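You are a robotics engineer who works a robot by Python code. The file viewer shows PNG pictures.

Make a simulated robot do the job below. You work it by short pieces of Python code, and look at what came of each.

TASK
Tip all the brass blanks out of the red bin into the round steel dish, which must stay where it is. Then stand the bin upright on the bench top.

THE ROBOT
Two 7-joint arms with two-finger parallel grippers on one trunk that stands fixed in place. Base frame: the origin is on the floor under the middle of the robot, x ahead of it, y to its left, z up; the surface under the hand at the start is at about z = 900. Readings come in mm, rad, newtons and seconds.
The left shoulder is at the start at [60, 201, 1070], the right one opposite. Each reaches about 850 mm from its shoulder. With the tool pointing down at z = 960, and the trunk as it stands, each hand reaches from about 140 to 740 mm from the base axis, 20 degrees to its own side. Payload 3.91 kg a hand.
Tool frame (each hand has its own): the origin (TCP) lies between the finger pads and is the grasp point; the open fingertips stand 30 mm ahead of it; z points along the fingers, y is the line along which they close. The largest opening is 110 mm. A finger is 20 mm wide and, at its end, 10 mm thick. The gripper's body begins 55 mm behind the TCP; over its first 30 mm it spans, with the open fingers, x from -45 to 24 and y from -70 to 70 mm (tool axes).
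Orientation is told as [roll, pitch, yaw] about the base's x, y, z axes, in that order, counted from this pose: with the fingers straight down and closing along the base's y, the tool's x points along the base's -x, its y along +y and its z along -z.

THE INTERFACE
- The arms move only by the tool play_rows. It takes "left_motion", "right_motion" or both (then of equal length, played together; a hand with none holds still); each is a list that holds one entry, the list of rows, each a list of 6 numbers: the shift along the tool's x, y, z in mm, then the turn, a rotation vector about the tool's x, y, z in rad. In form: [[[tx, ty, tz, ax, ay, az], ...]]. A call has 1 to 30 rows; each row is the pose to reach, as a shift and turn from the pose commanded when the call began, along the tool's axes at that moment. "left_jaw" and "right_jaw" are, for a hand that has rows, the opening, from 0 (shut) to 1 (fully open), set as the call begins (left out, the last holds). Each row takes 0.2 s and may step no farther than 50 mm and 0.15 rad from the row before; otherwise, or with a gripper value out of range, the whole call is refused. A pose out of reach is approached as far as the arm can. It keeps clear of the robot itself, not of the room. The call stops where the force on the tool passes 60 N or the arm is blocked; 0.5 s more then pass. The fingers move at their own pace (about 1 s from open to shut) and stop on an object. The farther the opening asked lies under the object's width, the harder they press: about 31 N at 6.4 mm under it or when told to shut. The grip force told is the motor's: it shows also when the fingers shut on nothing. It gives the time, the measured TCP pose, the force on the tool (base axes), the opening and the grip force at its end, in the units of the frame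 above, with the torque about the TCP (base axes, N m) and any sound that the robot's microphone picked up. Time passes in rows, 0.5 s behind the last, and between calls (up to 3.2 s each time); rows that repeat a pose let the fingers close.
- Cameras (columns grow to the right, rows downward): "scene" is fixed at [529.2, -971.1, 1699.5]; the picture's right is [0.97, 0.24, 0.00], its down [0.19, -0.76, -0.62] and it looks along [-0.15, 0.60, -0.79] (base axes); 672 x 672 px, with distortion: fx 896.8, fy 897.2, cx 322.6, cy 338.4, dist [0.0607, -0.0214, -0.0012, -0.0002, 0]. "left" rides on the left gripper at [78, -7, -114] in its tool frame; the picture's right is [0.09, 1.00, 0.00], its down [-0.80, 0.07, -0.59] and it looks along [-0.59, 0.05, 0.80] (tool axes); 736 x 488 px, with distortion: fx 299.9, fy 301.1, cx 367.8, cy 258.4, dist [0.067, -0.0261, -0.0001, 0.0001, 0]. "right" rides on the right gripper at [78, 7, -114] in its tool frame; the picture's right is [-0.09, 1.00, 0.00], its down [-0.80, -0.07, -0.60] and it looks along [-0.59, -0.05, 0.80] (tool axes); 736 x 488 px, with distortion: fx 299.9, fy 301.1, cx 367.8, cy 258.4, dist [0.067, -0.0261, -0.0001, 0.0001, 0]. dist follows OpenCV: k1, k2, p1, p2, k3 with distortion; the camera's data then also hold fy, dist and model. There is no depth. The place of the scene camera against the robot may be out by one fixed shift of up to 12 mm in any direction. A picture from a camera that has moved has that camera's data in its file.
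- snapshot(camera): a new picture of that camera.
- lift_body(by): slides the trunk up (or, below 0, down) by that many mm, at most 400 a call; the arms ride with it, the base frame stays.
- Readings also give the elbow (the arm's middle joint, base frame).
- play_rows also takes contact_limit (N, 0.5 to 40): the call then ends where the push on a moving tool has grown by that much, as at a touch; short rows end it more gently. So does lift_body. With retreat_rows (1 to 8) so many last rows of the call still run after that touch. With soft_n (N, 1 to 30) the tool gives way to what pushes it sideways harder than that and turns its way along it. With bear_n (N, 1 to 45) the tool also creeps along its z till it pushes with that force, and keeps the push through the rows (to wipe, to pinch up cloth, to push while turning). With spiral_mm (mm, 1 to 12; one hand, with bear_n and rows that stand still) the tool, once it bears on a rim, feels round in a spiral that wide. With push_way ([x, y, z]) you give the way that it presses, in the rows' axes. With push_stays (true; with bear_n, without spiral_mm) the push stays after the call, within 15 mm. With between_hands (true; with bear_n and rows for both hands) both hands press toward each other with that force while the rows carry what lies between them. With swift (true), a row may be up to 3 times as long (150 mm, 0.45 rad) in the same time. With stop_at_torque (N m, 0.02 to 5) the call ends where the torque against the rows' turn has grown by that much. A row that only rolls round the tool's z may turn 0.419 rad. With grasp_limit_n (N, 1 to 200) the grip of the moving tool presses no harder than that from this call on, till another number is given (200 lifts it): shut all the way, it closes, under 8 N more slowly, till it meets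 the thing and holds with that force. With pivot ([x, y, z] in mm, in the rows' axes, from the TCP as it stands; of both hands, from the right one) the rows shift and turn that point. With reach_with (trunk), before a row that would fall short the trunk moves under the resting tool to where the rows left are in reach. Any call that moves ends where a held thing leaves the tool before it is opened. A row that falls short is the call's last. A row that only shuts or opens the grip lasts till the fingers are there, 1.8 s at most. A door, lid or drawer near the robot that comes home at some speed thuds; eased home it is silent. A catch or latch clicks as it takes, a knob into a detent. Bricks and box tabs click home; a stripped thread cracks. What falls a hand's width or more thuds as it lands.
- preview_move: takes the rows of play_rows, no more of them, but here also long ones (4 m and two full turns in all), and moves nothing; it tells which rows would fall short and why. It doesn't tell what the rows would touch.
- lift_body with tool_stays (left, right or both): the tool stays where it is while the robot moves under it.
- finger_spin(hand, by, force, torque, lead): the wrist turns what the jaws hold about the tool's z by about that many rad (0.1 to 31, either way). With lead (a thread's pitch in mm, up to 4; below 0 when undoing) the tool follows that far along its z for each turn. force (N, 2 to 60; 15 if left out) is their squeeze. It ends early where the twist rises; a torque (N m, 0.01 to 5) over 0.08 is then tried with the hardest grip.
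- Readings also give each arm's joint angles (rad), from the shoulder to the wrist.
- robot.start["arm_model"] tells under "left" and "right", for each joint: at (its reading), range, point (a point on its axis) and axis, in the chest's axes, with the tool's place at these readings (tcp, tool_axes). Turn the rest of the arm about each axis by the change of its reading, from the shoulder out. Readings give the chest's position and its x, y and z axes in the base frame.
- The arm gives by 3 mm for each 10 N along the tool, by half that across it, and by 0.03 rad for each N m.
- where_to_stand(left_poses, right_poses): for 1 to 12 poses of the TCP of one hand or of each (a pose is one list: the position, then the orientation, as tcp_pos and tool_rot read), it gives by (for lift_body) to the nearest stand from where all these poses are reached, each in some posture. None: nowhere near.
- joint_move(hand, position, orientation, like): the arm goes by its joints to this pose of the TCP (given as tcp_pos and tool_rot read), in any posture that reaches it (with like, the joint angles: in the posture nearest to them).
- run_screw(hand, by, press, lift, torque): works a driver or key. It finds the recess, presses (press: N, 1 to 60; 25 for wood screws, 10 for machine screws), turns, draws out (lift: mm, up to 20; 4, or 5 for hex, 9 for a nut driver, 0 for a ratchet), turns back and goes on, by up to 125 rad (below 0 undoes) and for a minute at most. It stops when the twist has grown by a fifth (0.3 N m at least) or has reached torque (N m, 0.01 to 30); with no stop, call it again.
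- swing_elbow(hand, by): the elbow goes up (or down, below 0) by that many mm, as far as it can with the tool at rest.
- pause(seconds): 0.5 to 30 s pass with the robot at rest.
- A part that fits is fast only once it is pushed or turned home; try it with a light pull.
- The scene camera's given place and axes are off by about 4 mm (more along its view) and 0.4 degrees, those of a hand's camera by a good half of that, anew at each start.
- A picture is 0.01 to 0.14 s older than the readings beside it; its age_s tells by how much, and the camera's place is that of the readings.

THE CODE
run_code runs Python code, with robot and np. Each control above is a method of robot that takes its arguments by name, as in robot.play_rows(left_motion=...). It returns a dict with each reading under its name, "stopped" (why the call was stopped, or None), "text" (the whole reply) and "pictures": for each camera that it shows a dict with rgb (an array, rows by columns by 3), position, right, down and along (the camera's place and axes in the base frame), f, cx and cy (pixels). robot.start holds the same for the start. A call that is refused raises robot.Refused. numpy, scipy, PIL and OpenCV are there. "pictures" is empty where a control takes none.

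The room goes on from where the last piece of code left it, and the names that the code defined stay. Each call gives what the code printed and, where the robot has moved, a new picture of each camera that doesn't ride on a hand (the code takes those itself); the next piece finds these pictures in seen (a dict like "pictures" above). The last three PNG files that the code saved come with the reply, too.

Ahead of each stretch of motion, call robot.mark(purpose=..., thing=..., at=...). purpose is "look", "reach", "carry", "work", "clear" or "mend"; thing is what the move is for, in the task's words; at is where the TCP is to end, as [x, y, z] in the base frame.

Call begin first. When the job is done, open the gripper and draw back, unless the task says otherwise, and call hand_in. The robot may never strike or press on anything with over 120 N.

Request:
begin()

```text
The code runs in /workdir/runs/start0.
t: 0.0
left_tcp_pos: [377.1, -0.2, 1233.3]
left_tool_rot: [0.002, -0.001, -0.002]
left_wrist_force: [0.2, 0.6, -0.1]
left_wrist_torque: [-0.02, -0.04, 0.04]
left_gripper_width: 109.8
left_grasp_force: 0.1
left_joint angles: [-0.838, 0.415, -0.077, 1.255, -0.223, 1.714, 0.757]
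left_elbow: [152.4, 211.2, 1394.1]
right_tcp_pos: [348.4, -378.5, 1257.0]
right_tool_rot: [0.0, 0.002, -0.001]
right_wrist_force: [0.1, -0.5, 0.0]
right_wrist_torque: [0.0, -0.02, -0.01]
right_gripper_width: 109.8
right_grasp_force: 0.0
right_joint angles: [0.185, -0.028, 0.077, 1.3, -0.356, 1.815, -0.204]
right_elbow: [52.3, -315.2, 1386.2]
trunk travel left (down, up): [-514.0, 76.0]
chest position: [0.4, -0.4, 1070.0]
chest axes: [[1.0, 0.0, -0.0012], [0.0, 1.0, 0.0008], [0.0012, -0.0008, 1.0]]
at 0 s; pictures: scene
```

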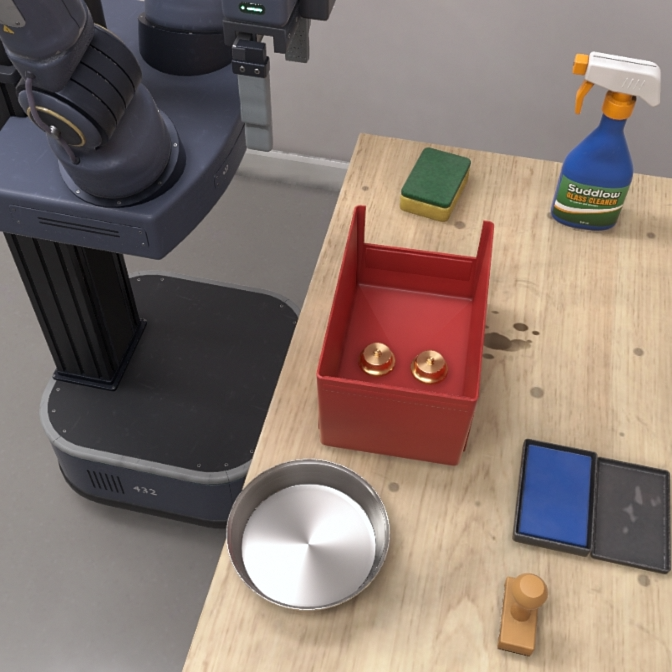

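```python
from PIL import Image
import cv2, json
print(robot.start.keys())
print(robot.start['arm_model'])
P={}
for c in ['scene','left','right']:
    r=robot.snapshot(camera=c)
    p=r['pictures'][c]; P[c]=p
    print(c,{k:v for k,v in p.items() if k!='rgb'})
    im=Image.fromarray(p['rgb']); im.resize((im.width*2,im.height*2),Image.LANCZOS).save(f'{c}0.png')
```

```text
dict_keys(['stopped', 'text', 't', 'left_tcp_pos', 'left_tool_rot', 'left_wrist_force', 'left_wrist_torque', 'left_gripper_width', 'left_grasp_force', 'left_joint angles', 'left_elbow', 'right_tcp_pos', 'right_tool_rot', 'right_wrist_force', 'right_wrist_torque', 'right_gripper_width', 'right_grasp_force', 'right_joint angles', 'right_elbow', 'trunk travel left (down, up)', 'chest position', 'chest axes', 'pictures', 'arm_model'])
{'left': {'at': [-0.83706, 0.41504, -0.07679, 1.25472, -0.22288, 1.71461, 0.75677], 'range': [[-2.25147, 2.25147], [-1.46608, 2.05949], [-2.56563, 2.56563], [0.03491, 2.6529], [-2.86234, 2.86234], [-2.00713, 2.00713], [-3.00197, 3.00197]], 'point': [[58.9, 147.0, -151.0], [58.7, 202.3, 0.1], [86.0, 205.6, 97.7], [149.6, 213.5, 325.5], [221.3, 145.6, 340.0], [373.8, 1.3, 371.0], [373.9, 1.3, 301.0]], 'axis': [[-0.0011, 0.3437, 0.9391], [0.743, 0.6288, -0.2292], [-0.2688, -0.0332, -0.9626], [0.6938, 0.6865, -0.2175], [-0.7186, 0.6801, -0.1457], [0.6873, 0.7264, 0.0013], [-0.0027, 0.0007, 1.0]], 'slides': [False, False, False, False, False, False, False], 'tcp': [374.3, 1.2, 166.0], 'tool_axes': [[-1.0, 0.001, -0.0027], [0.001, 1.0, -0.0007], [0.0027, -0.0007, -1.0]]}, 'right': {'at': [0.18431, -0.02827, 0.0761, 1.29975, -0.35622, 1.81479, -0.20473], 'range': [[-2.25147, 2.25147], [-1.46608, 2.05949], [-2.56563, 2.56563], [0.03491, 2.6529], [-2.86234, 2.86234], [-2.00713, 2.00713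], [-3.00197, 3.00197]], 'point': [[58.9, -145.5, -150.8], [58.7, -200.5, 0.5], [55.8, -234.7, 95.9], [48.9, -314.5, 318.5], [143.8, -334.2, 342.8], [345.2, -376.1, 394.4], [345.4, -376.1, 324.4]], 'axis': [[0.0011, 0.3421, -0.9397], [0.1829, 0.9237, 0.3366], [-0.0289, -0.3371, 0.941], [0.1077, 0.9349, 0.3382], [0.9497, -0.1973, 0.2431], [0.2035, 0.9791, -0.0001], [0.0015, -0.0004, -1.0]], 'slides': [False, False, False, False, False, False, False], 'tcp': [345.6, -376.1, 189.4], 'tool_axes': [[-1.0, 0.0001, -0.0015], [0.0001, 1.0, -0.0004], [0.0015, -0.0004, -1.0]]}}
scene {'position': array([ 529.2, -971.1, 1699.5]), 'right': array([0.9718, 0.2357, 0.    ]), 'down': array([ 0.1852, -0.7634, -0.6188]), 'along': array([-0.1459,  0.6014, -0.7855]), 'f': 896.8, 'cx': 322.6, 'cy': 338.4, 'fy': 897.2, 'dist': array([ 0.0607, -0.0214, -0.0012, -0.0002,  0.    ]), 'model': 'radial', 'age_s': 0.027}
left {'position': array([ 300.4,   -8. , 1350.3]), 'right': array([-8.630e-02,  9.963e-01,  9.000e-04]), 'down': array([0.8012, 0.0688, 0.5943]), 'along': array([ 0.5921,  0.0521, -0.8042]), 'f': 299.9, 'cx': 367.8, 'cy': 258.4, 'fy': 301.1, 'dist': array([ 0.067 , -0.0261, -0.0001,  0.0001,  0.    ]), 'model': 'radial', 'age_s': 0.033}
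right {'position': array([ 272.1, -371.6, 1371.4]), 'right': array([8.800e-02, 9.961e-01, 7.000e-04]), 'down': array([ 0.8013, -0.0713,  0.594 ]), 'along': array([ 0.5917, -0.0517, -0.8045]), 'f': 299.9, 'cx': 367.8, 'cy': 258.4, 'fy': 301.1, 'dist': array([ 0.067 , -0.0261, -0.0001,  0.0001,  0.    ]), 'model': 'radial', 'age_s': 0.025}
at 0 s; pictures: scene0.png, left0.png, right0.png
```

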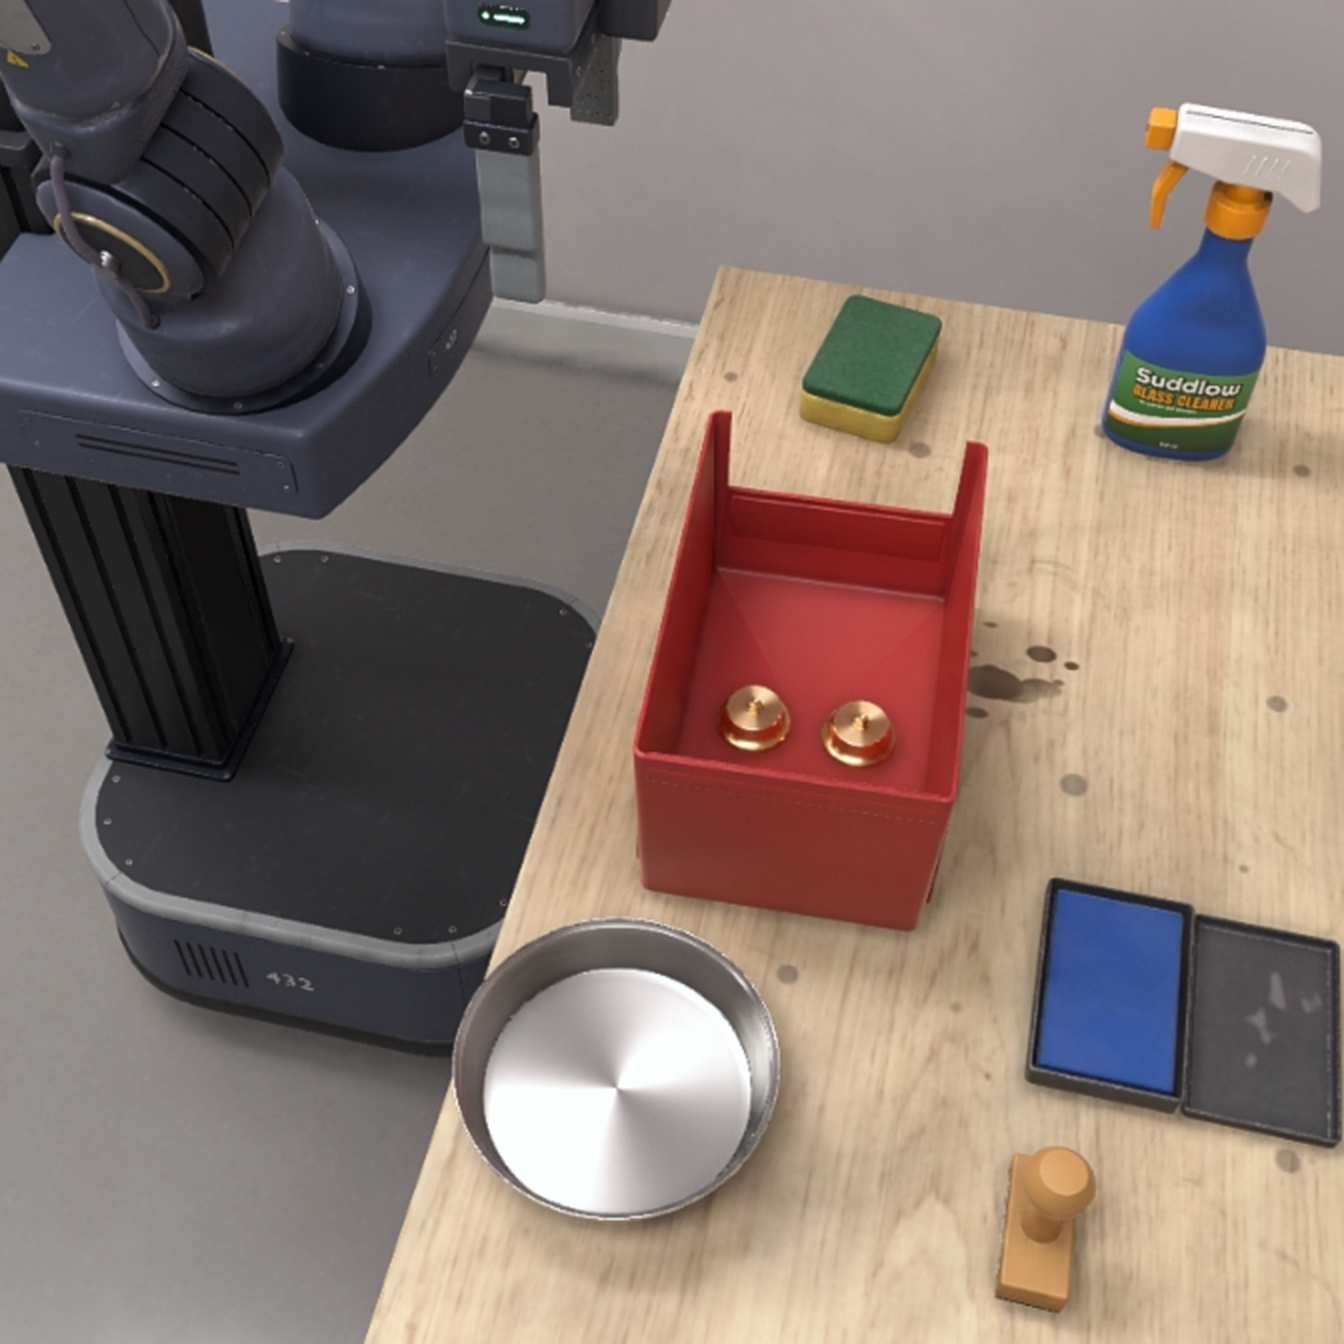

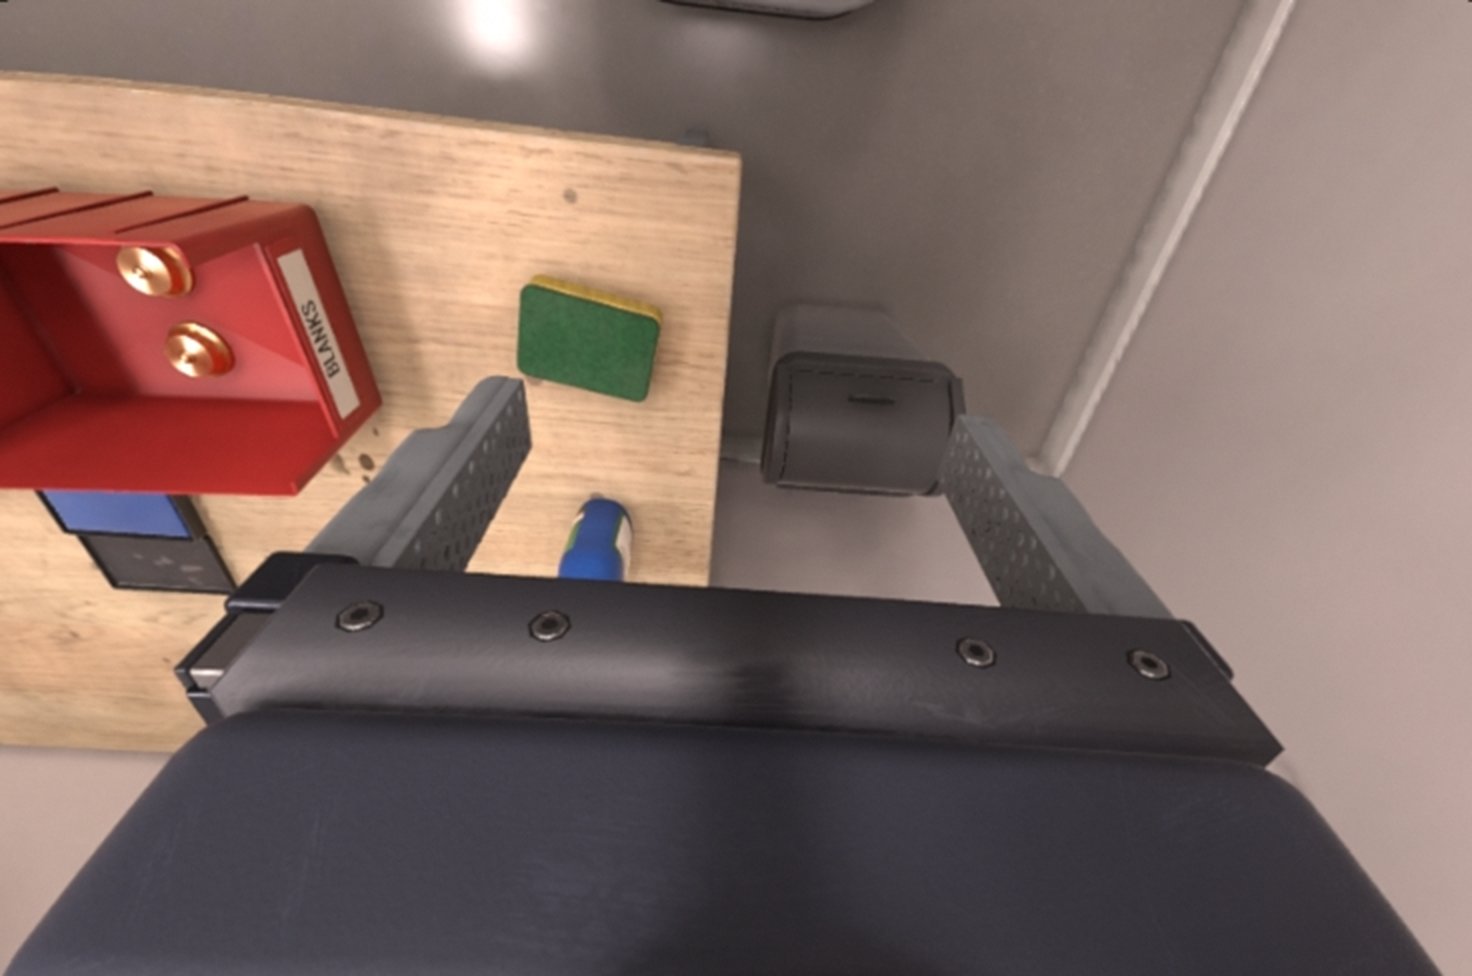

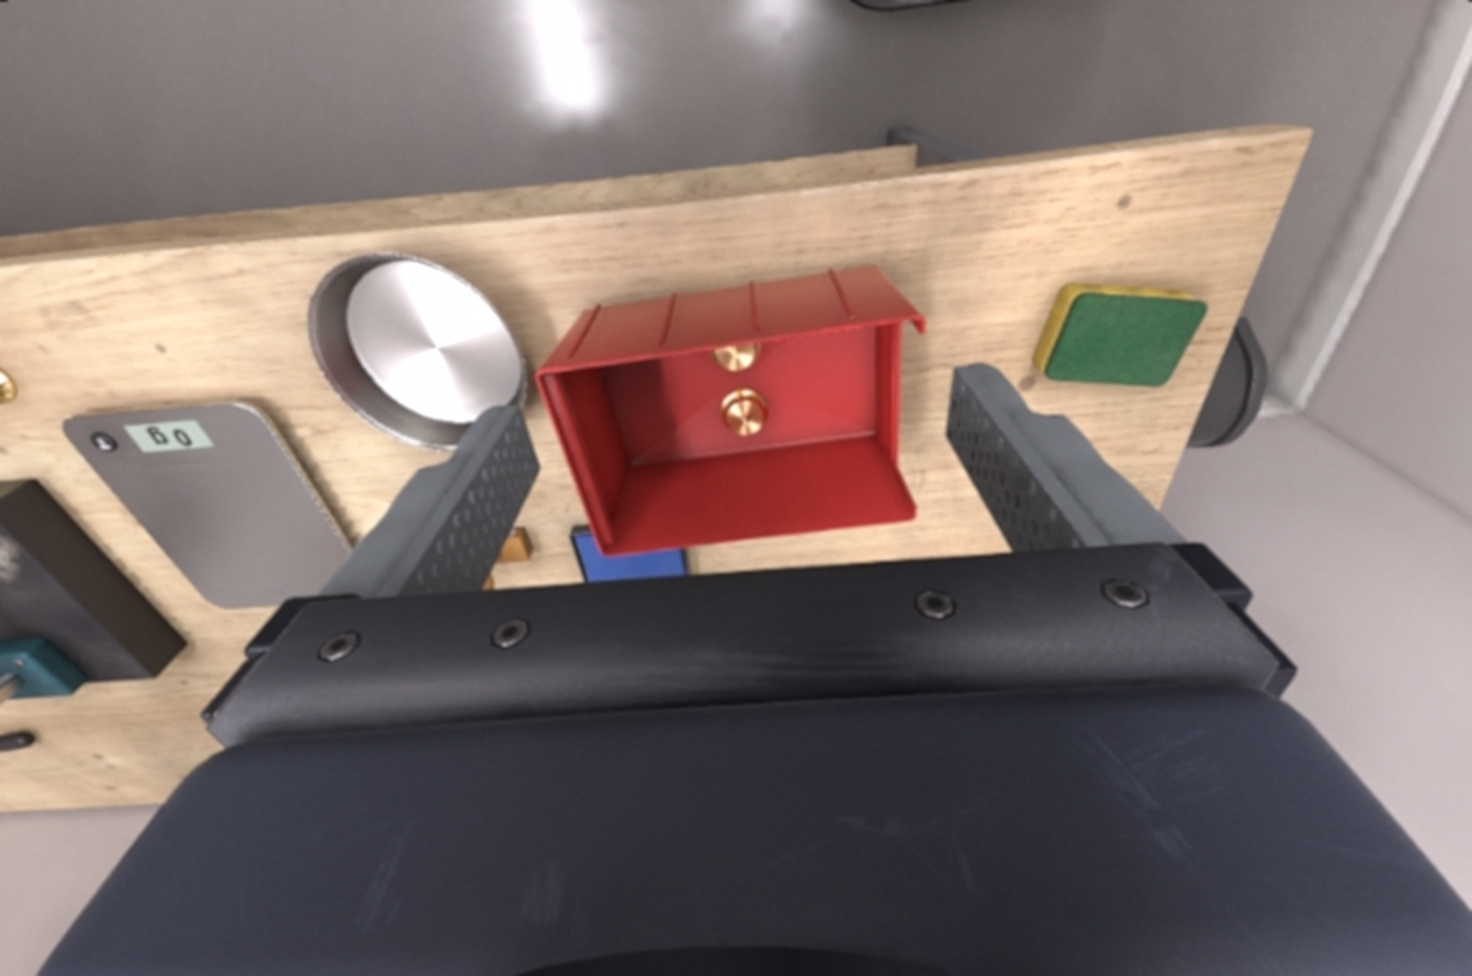

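```python
from PIL import ImageDraw
def K(p): return np.array([[p['f'],0,p['cx']],[0,p['fy'],p['cy']],[0,0,1]])
def Rm(p): return np.array([p['right'],p['down'],p['along']])
def ray(p,u,v):
    n=cv2.undistortPoints(np.array([[[u,v]]],float),K(p),np.array(p['dist']))[0,0]
    d=Rm(p).T@np.array([n[0],n[1],1]); return d/np.linalg.norm(d)
def onz(p,u,v,z):
    d=ray(p,u,v); o=np.array(p['position']); return o+d*(z-o[2])/d[2]
def proj(p,X):
    X=np.atleast_2d(np.array(X,float)); Xc=(X-p['position'])@Rm(p).T
    return cv2.projectPoints(Xc,np.zeros(3),np.zeros(3),K(p),np.array(p['dist']))[0][:,0]
def tri(obs):
    A=np.zeros((3,3));b=np.zeros(3)
    for p,u,v in obs:
        d=ray(p,u,v);M=np.eye(3)-np.outer(d,d);A+=M;b+=M@p['position']
    X=np.linalg.solve(A,b)
    return X,[np.round(proj(p,X)[0]-[u,v],1) for p,u,v in obs]
def crop(p,box,s,name,pts=None,lines=None,grid=20):
    im=Image.fromarray(p['rgb']).crop(box); im=im.resize((im.width*s,im.height*s),Image.BICUBIC)
    d=ImageDraw.Draw(im)
    T=lambda u,v:((u+.5-box[0])*s,(v+.5-box[1])*s)
    if grid:
        for u in range((box[0]//grid+1)*grid,box[2],grid):
            x,_=T(u,0); d.line([x,0,x,8],fill='cyan'); d.text((x+2,8),str(u),fill='cyan')
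            for v in range((box[1]//grid+1)*grid,box[3],grid):
                x,y=T(u,v); d.ellipse([x-1,y-1,x+1,y+1],fill='cyan')
        for v in range((box[1]//grid+1)*grid,box[3],grid):
            _,y=T(0,v); d.line([0,y,8,y],fill='cyan'); d.text((10,y-5),str(v),fill='cyan')
    if pts is not None:
        for u,v in proj(p,pts):
            x,y=T(u,v); d.ellipse([x-2,y-2,x+2,y+2],fill='lime')
    if lines is not None:
        for L in lines:
            q=[T(u,v) for u,v in proj(p,L)]; d.line(q,fill='lime')
    im.save(name)
crop(P['scene'],(295,190,515,480),5,'a.png')
crop(P['right'],(250,115,480,295),6,'b.png')
crop(P['left'],(0,80,210,260),6,'c.png')
```

```text
at 0 s; pictures: a.png, b.png, c.png
```

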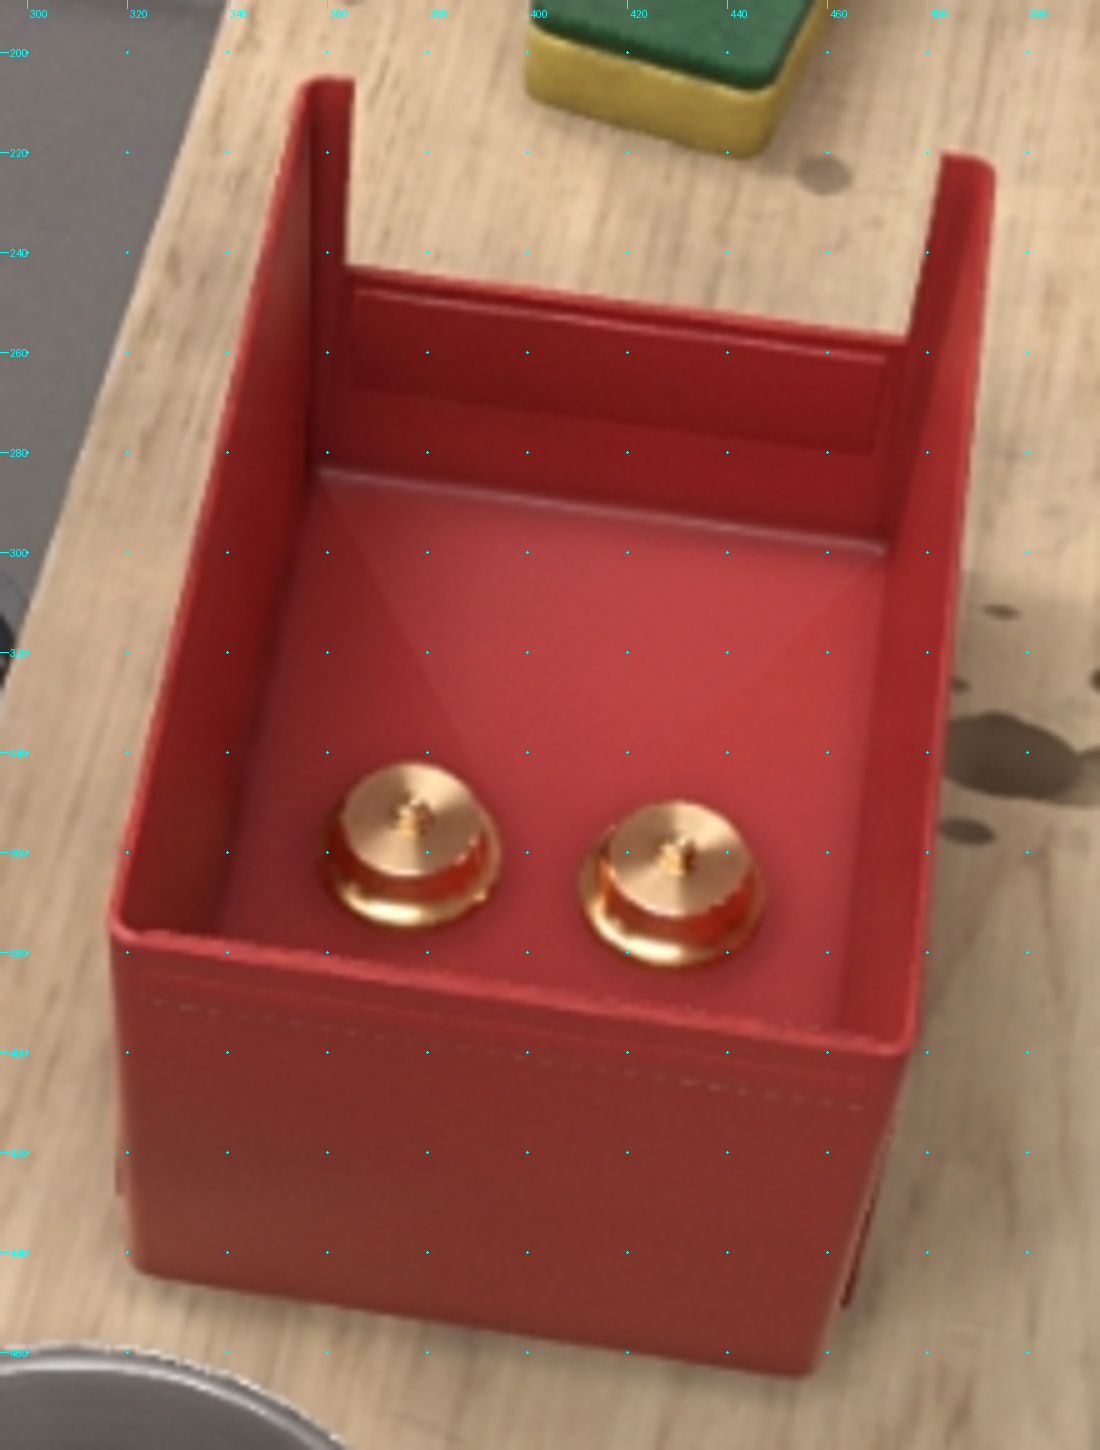

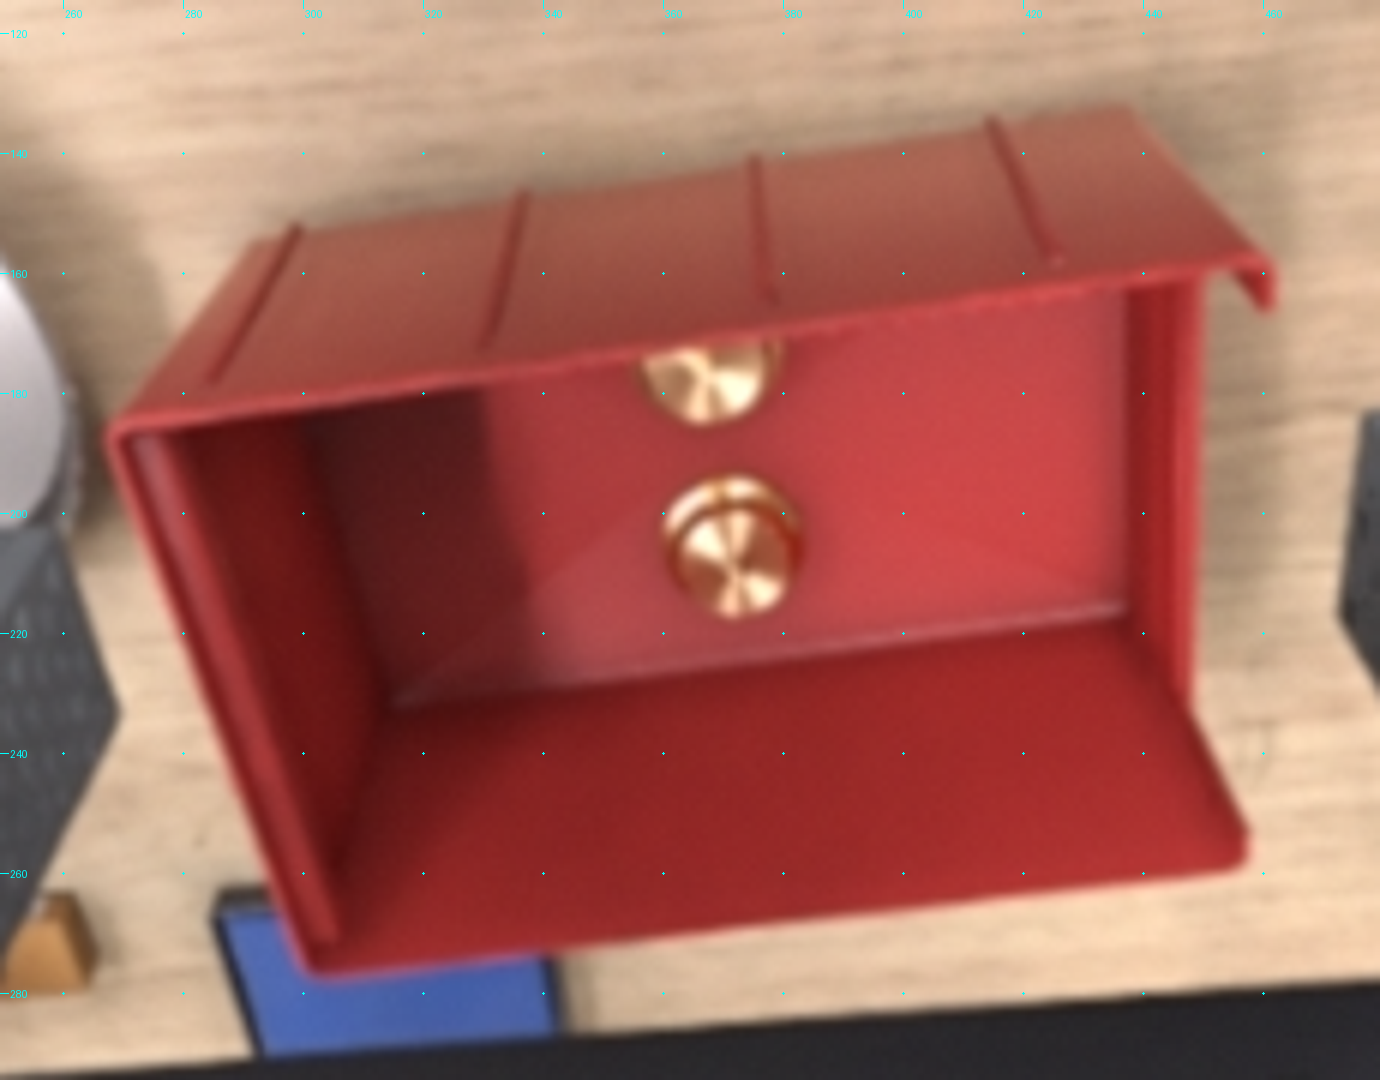

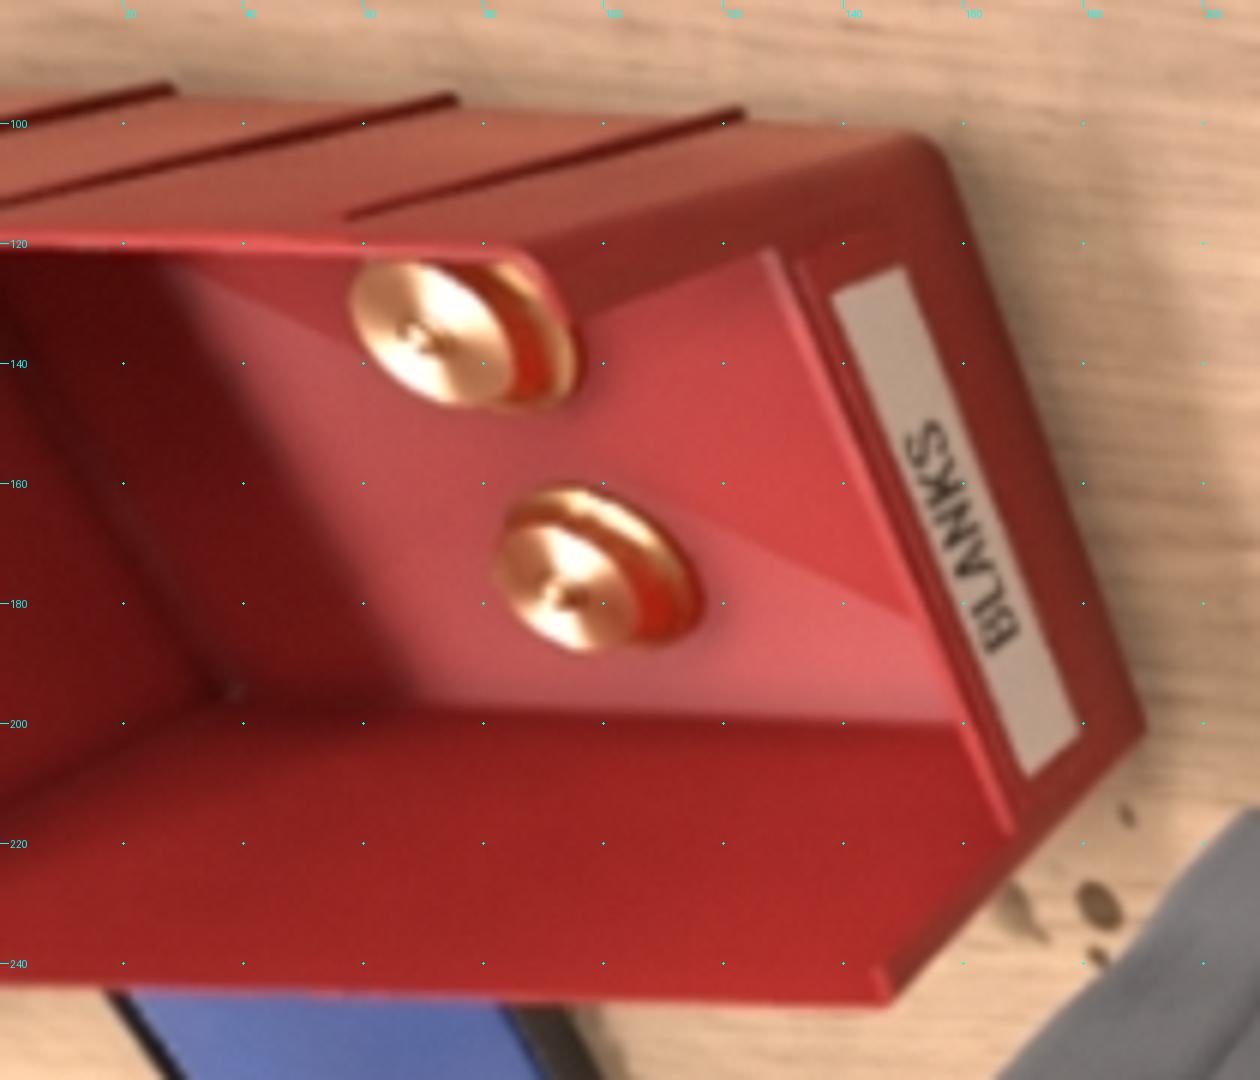

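```python
S,L,R=P['scene'],P['left'],P['right']
pts={
'top near-back':[(S,317,376),(R,267.5,185)],
'top far-back':[(S,476.5,400),(R,301,277.5)],
'top near-front':[(S,355.5,204.5),(R,462,157),(L,87.5,121)],
'top far-front':[(S,493.5,222),(R,457.5,259),(L,148,247)],
'lip near':[(S,363.5,242.5),(L,127.5,121)],
'lip far':[(S,476,257),(L,168.5,218.5),(R,448,232)],
'bot near-back':[(S,321,444),(R,291.5,155)],
'bot near-front':[(L,155,102),(R,438,132)],
'blank1 top':[(S,377,353),(R,367,176),(L,70.5,135.5)],
'blank2 top':[(S,430,361),(R,372,208),(L,94,178)],
'dish centre':[(S,308.5,543.5),(R,220,173)],
'table corner':[(S,361,133),(R,655,64),(L,370.5,76.5)],
'knot':[(S,365,188),(R,561.7,100.3),(L,285,97.5)],
'floor far-front':[(S,471.5,300),(R,437,216)],
'floor far-back':[(L,38.5,195),(R,315,232)],
}
for k,o in pts.items():
    X,e=tri(o);print(k,X.round(1),e)
crop(P['scene'],(210,445,410,625),6,'a.png')
crop(P['right'],(140,115,280,235),8,'b.png')
crop(P['right'],(0,100,200,420),4,'c.png')
```

```text
top near-back [ 408.  -502.5 1028.2] [array([-2.4,  0.7]), array([1.3, 1.7])]
top far-back [ 554.2 -494.9 1027.5] [array([-2.6,  1.5]), array([1.1, 1.4])]
top near-front [ 395.4 -272.9 1027.9] [array([-0.8,  1.7]), array([2. , 1.9]), array([-1.5, -1.6])]
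top far-front [ 541.8 -265.  1027.9] [array([-1.8,  1.6]), array([1.2, 2.5]), array([ 0.2, -1.3])]
lip near [ 407.6 -271.8  974.5] [array([ 0.6, -0.1]), array([-0.4, -0.7])]
lip far [ 531.1 -266.4  972.5] [array([-1.6,  2. ]), array([-0.5, -1.6]), array([1.7, 2.6])]
bot near-back [ 411.3 -499.5  906. ] [array([-1.7,  0.4]), array([0.8, 1.1])]
bot near-front [ 399.7 -278.6  901.2] [array([-0.2, -1.7]), array([-0.1,  1.5])]
blank1 top [ 446.7 -386.1  925.7] [array([-1.2,  1. ]), array([1.2, 1.4]), array([-0.8, -0.9])]
blank2 top [ 503.6 -382.6  924.1] [array([-1.7,  1.4]), array([1.3, 2.3]), array([-0.6, -1.5])]
dish centre [ 427.1 -613.   914.5] [array([-1.7,  0.3]), array([0.8, 0.9])]
table corner [ 3.458e+02 -7.000e-01  8.988e+02] [array([-1.7,  2.4]), array([3.3, 1.8]), array([-0.4, -0.3])]
knot [ 376.4 -110.5  903.2] [array([-0.5,  1.8]), array([2.2, 2.1]), array([-0.8, -2.2])]
floor far-front [ 535.  -272.4  908.6] [array([-1.8,  1.3]), array([0.9, 1.1])]
floor far-back [ 548.1 -491.2  907.4] [array([-0., -1.]), array([0.1, 0.9])]
at 0 s; pictures: a.png, b.png, c.png
```

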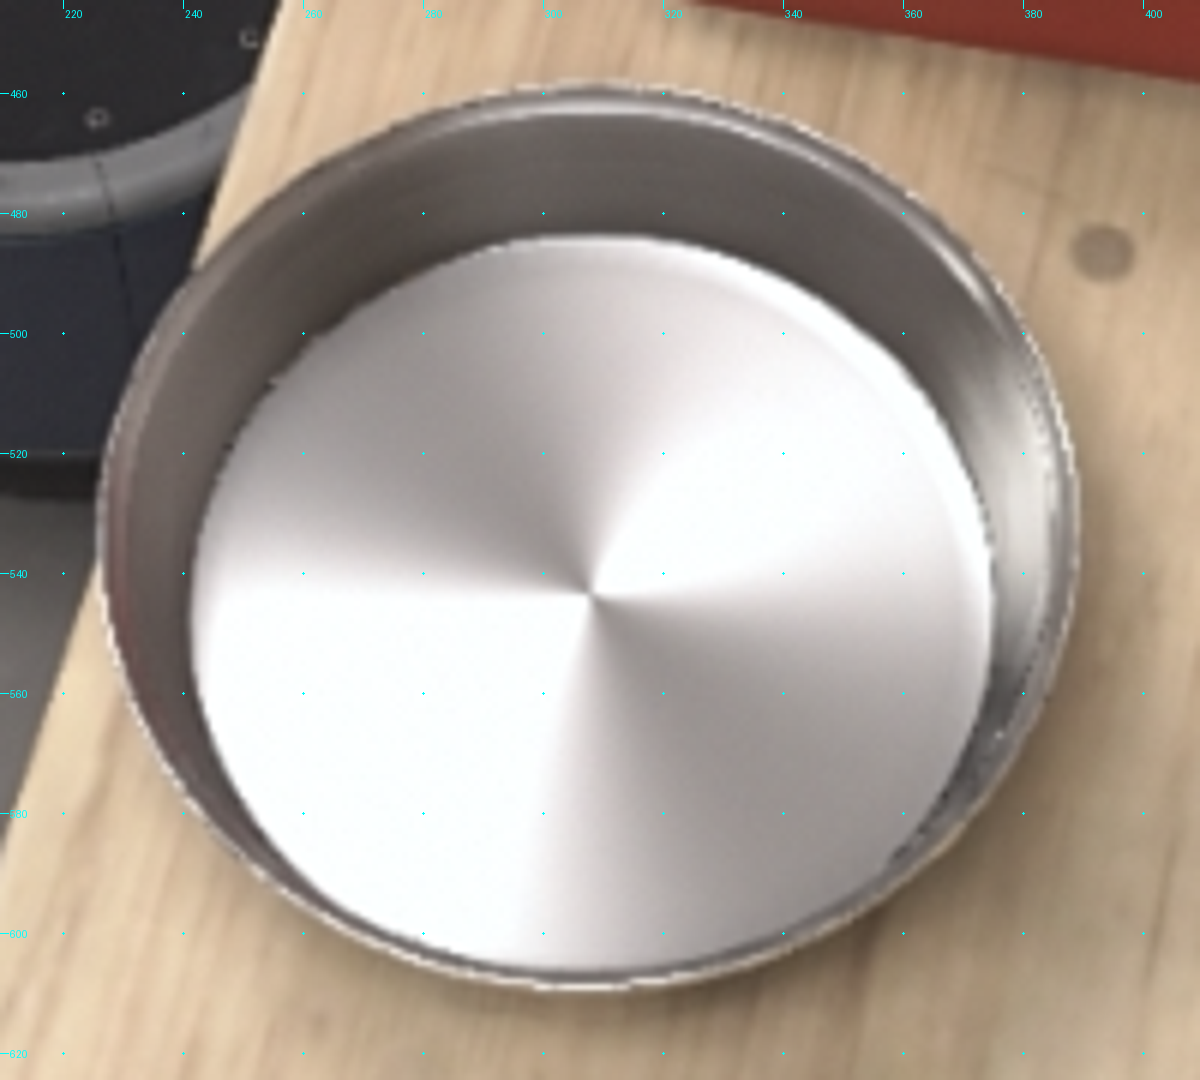

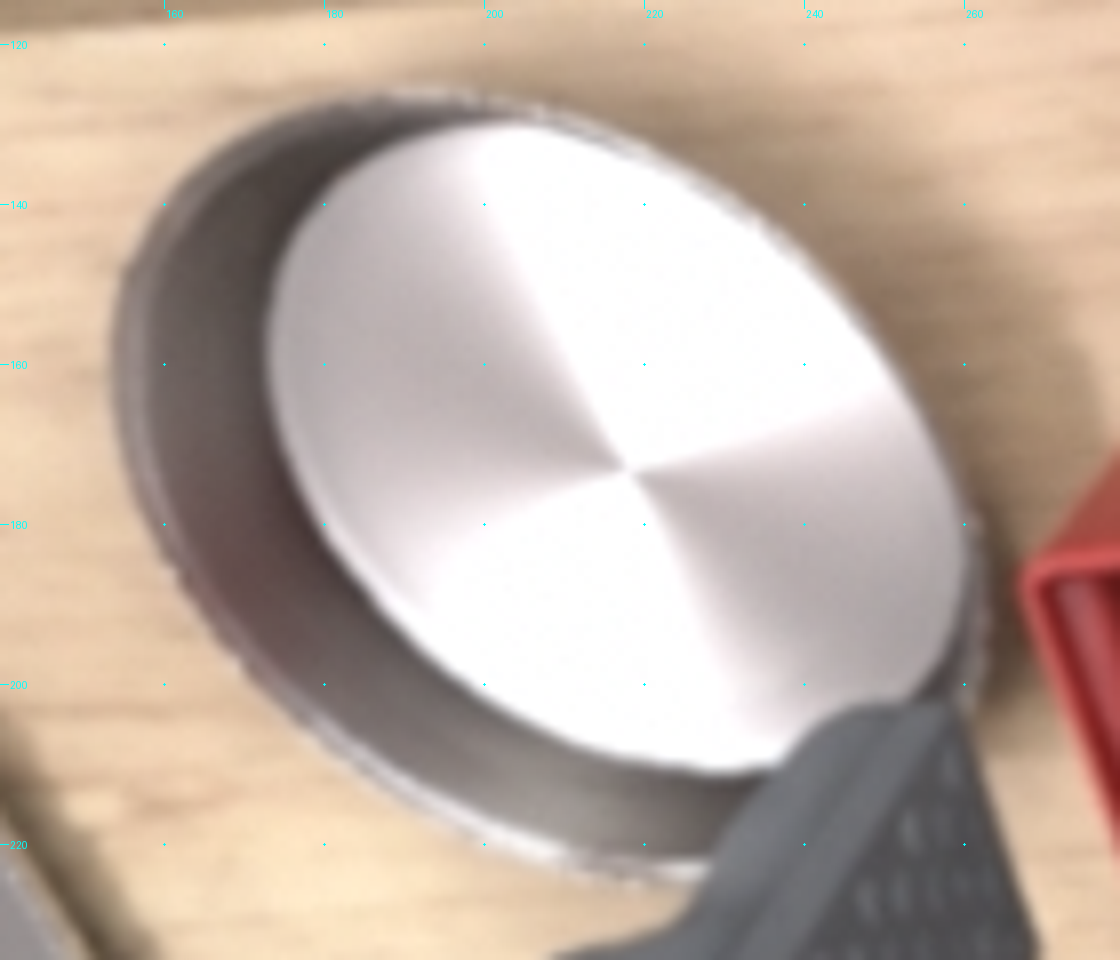

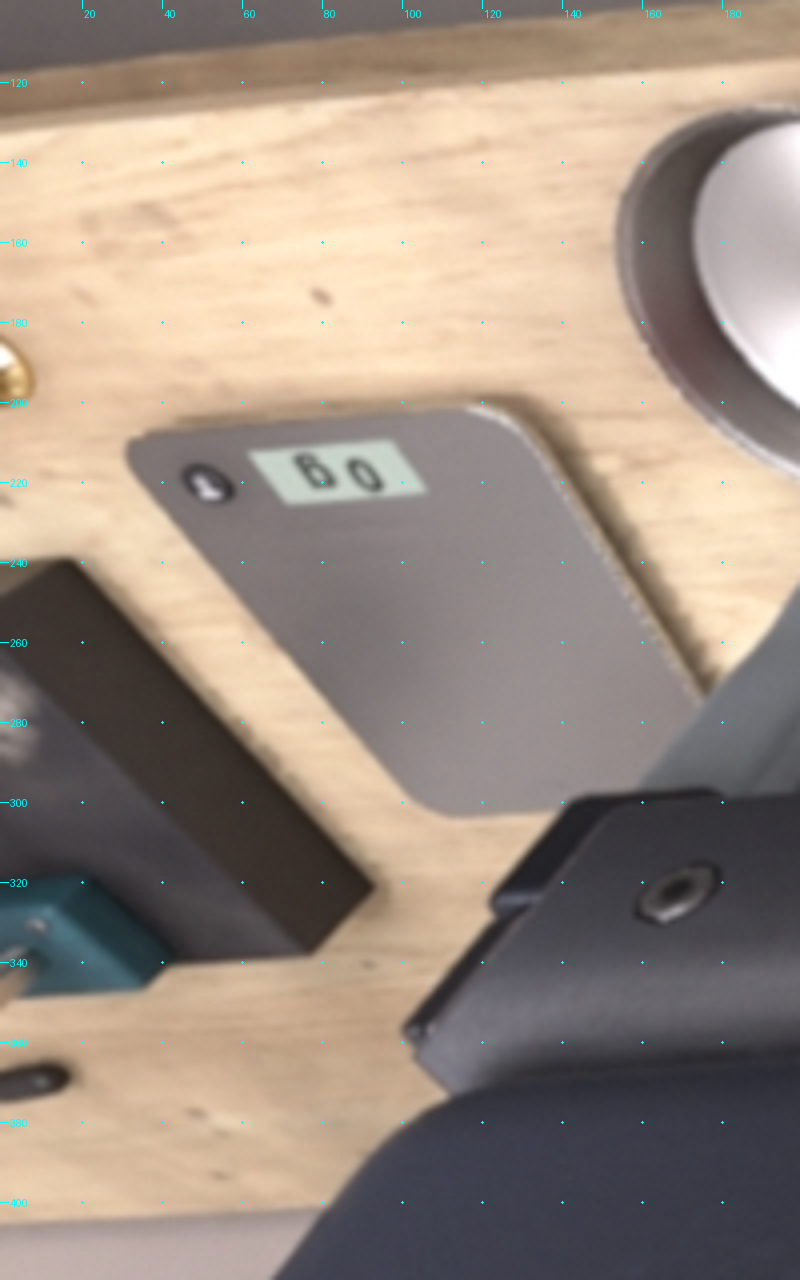

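```python
from scipy.optimize import least_squares
from scipy.spatial.transform import Rotation as Ro
def adj(p,d):
    q=dict(p); Rr=Ro.from_rotvec(d[3:6]).as_matrix()
    q['position']=np.array(p['position'])+d[:3]
    for k in ['right','down','along']: q[k]=Rr@np.array(p[k])
    return q
pts['dish centre']=[(S,308.3,543.5),(R,218,173.3)]
def cs(box,s,l): return [(box[0]+x/s-.5,box[1]+y/s-.5) for x,y in l]
rimS=cs((210,445),6,[(600,82),(97,530),(1080,520),(590,991),(200,258),(900,180),(250,875),(950,835),(400,122),(1030,330),(140,720)])
rimR=cs((140,115),8,[(420,88),(110,350),(988,620),(640,884),(240,665),(760,215),(180,180),(420,810),(900,370)])
flS=cs((210,445),6,[(600,234),(192,610),(993,590),(590,971),(330,330),(880,340),(300,865),(880,868)])
flR=cs((140,115),8,[(520,125),(267,350),(720,772),(400,635),(340,180),(965,570)])
names=list(pts); X0=np.array([tri(pts[k])[0] for k in names])
cams=[S,L,R]; ci=lambda p:[i for i,c in enumerate(cams) if c is p][0]
def res(x):
    C=[adj(c,x[6*i:6*i+6]) for i,c in enumerate(cams)]
    n=6*len(cams); dd=x[n:n+5]; X=x[n+5:].reshape(-1,3); r=[]
    for k,Xk in zip(names,X):
        for p,u,v in pts[k]: r+=list((proj(C[ci(p)],Xk)[0]-[u,v])/0.7)
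    r+=list(x[0:3]/7)+list(x[3:6]/0.006)
    for i in range(1,len(cams)): r+=list(x[6*i:6*i+3]/2.5)+list(x[6*i+3:6*i+6]/0.005)
    c=X[names.index('dish centre')]
    for cam,l,z,rad in [(0,rimS,dd[0],dd[1]),(2,rimR,dd[0],dd[1]),(0,flS,dd[2],dd[3]),(2,flR,dd[2],dd[3])]:
        for u,v in l: r.append((np.linalg.norm(onz(C[cam],u,v,z)[:2]-c[:2])-rad)/1.0)
    for k in ['table corner','knot']: r.append((X[names.index(k)][2]-dd[4])/1)
    r.append((dd[4]-900)/3)
    zs=X[:4,2]; r+=list((zs-zs.mean())/0.7)
    return np.array(r)
x0=np.r_[np.zeros(18),945,77,910,66,900,X0.ravel()]
sol=least_squares(res,x0,x_scale='jac',loss='soft_l1'); x=sol.x
print(x[:18].reshape(3,6).round(4)); print('dish',x[18:23].round(1),sol.cost)
for k,X in zip(names,x[23:].reshape(-1,3)): print(k,X.round(1))
Sa,La,Ra=[adj(c,x[6*i:6*i+6]) for i,c in enumerate(cams)]; dS=x[:6].copy()
for n,(u,v,z) in dict(stamp_top=(531,588,965),stamp_base=(517,650,900),pad1=(526,440,912),pad2=(514,538,912),edge1=(183,670,900),edge2=(300,315,900),sponge=(402,208,900)).items(): print(n,onz(Sa,u,v,z).round())
for n,(u,v,z) in dict(scale1=(127,202,920),scale2=(30,210,920),scale3=(105,303,920),blk=(92,321,900),blk2=(17,239,900),brass=(0,192,910)).items(): print(n,onz(Ra,u,v,z).round())
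```

```text
[[-7.5410e-01 -1.2767e+00 -3.1414e+00 -2.0000e-04  1.1000e-03 -6.0000e-04]
 [-8.6610e-01 -8.1300e-02 -1.5697e+00 -4.0000e-04  2.5000e-03  1.0000e-04]
 [ 9.8210e-01  2.4270e-01  2.4089e+00  3.3000e-03 -0.0000e+00 -4.0000e-04]]
dish [944.1  74.5 917.4  62.5 899.9] 12.20845272768922
top near-back [ 408.7 -503.6 1026.2]
top far-back [ 554.9 -495.7 1026.2]
top near-front [ 395.2 -272.6 1026. ]
top far-front [ 541.9 -265.3 1026.3]
lip near [ 406.4 -273.   971. ]
lip far [ 531.2 -266.3  970.9]
bot near-back [ 411.7 -500.   903.1]
bot near-front [ 398.8 -276.8  903.5]
blank1 top [ 446.4 -386.4  923.4]
blank2 top [ 503.7 -382.8  922. ]
dish centre [ 427.3 -615.4  915.1]
table corner [345.1  -0.9 899.1]
knot [ 376.  -109.5  900.7]
floor far-front [ 535.8 -271.8  906.2]
floor far-back [ 546.9 -489.5  908.4]
stamp_top [ 627. -633.  965.]
stamp_base [ 629. -663.  900.]
pad1 [ 615. -452.  912.]
pad2 [ 614. -563.  912.]
edge1 [ 348. -748.  900.]
edge2 [ 347. -335.  900.]
sponge [ 429. -134.  900.]
scale1 [ 460. -773.  920.]
scale2 [ 461. -933.  920.]
scale3 [ 669. -938.  920.]
blk [  736. -1023.   900.]
blk2 [  521. -1022.   900.]
brass [ 431. -970.  910.]
at 0 s; pictures: none, as the robot has not moved
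```

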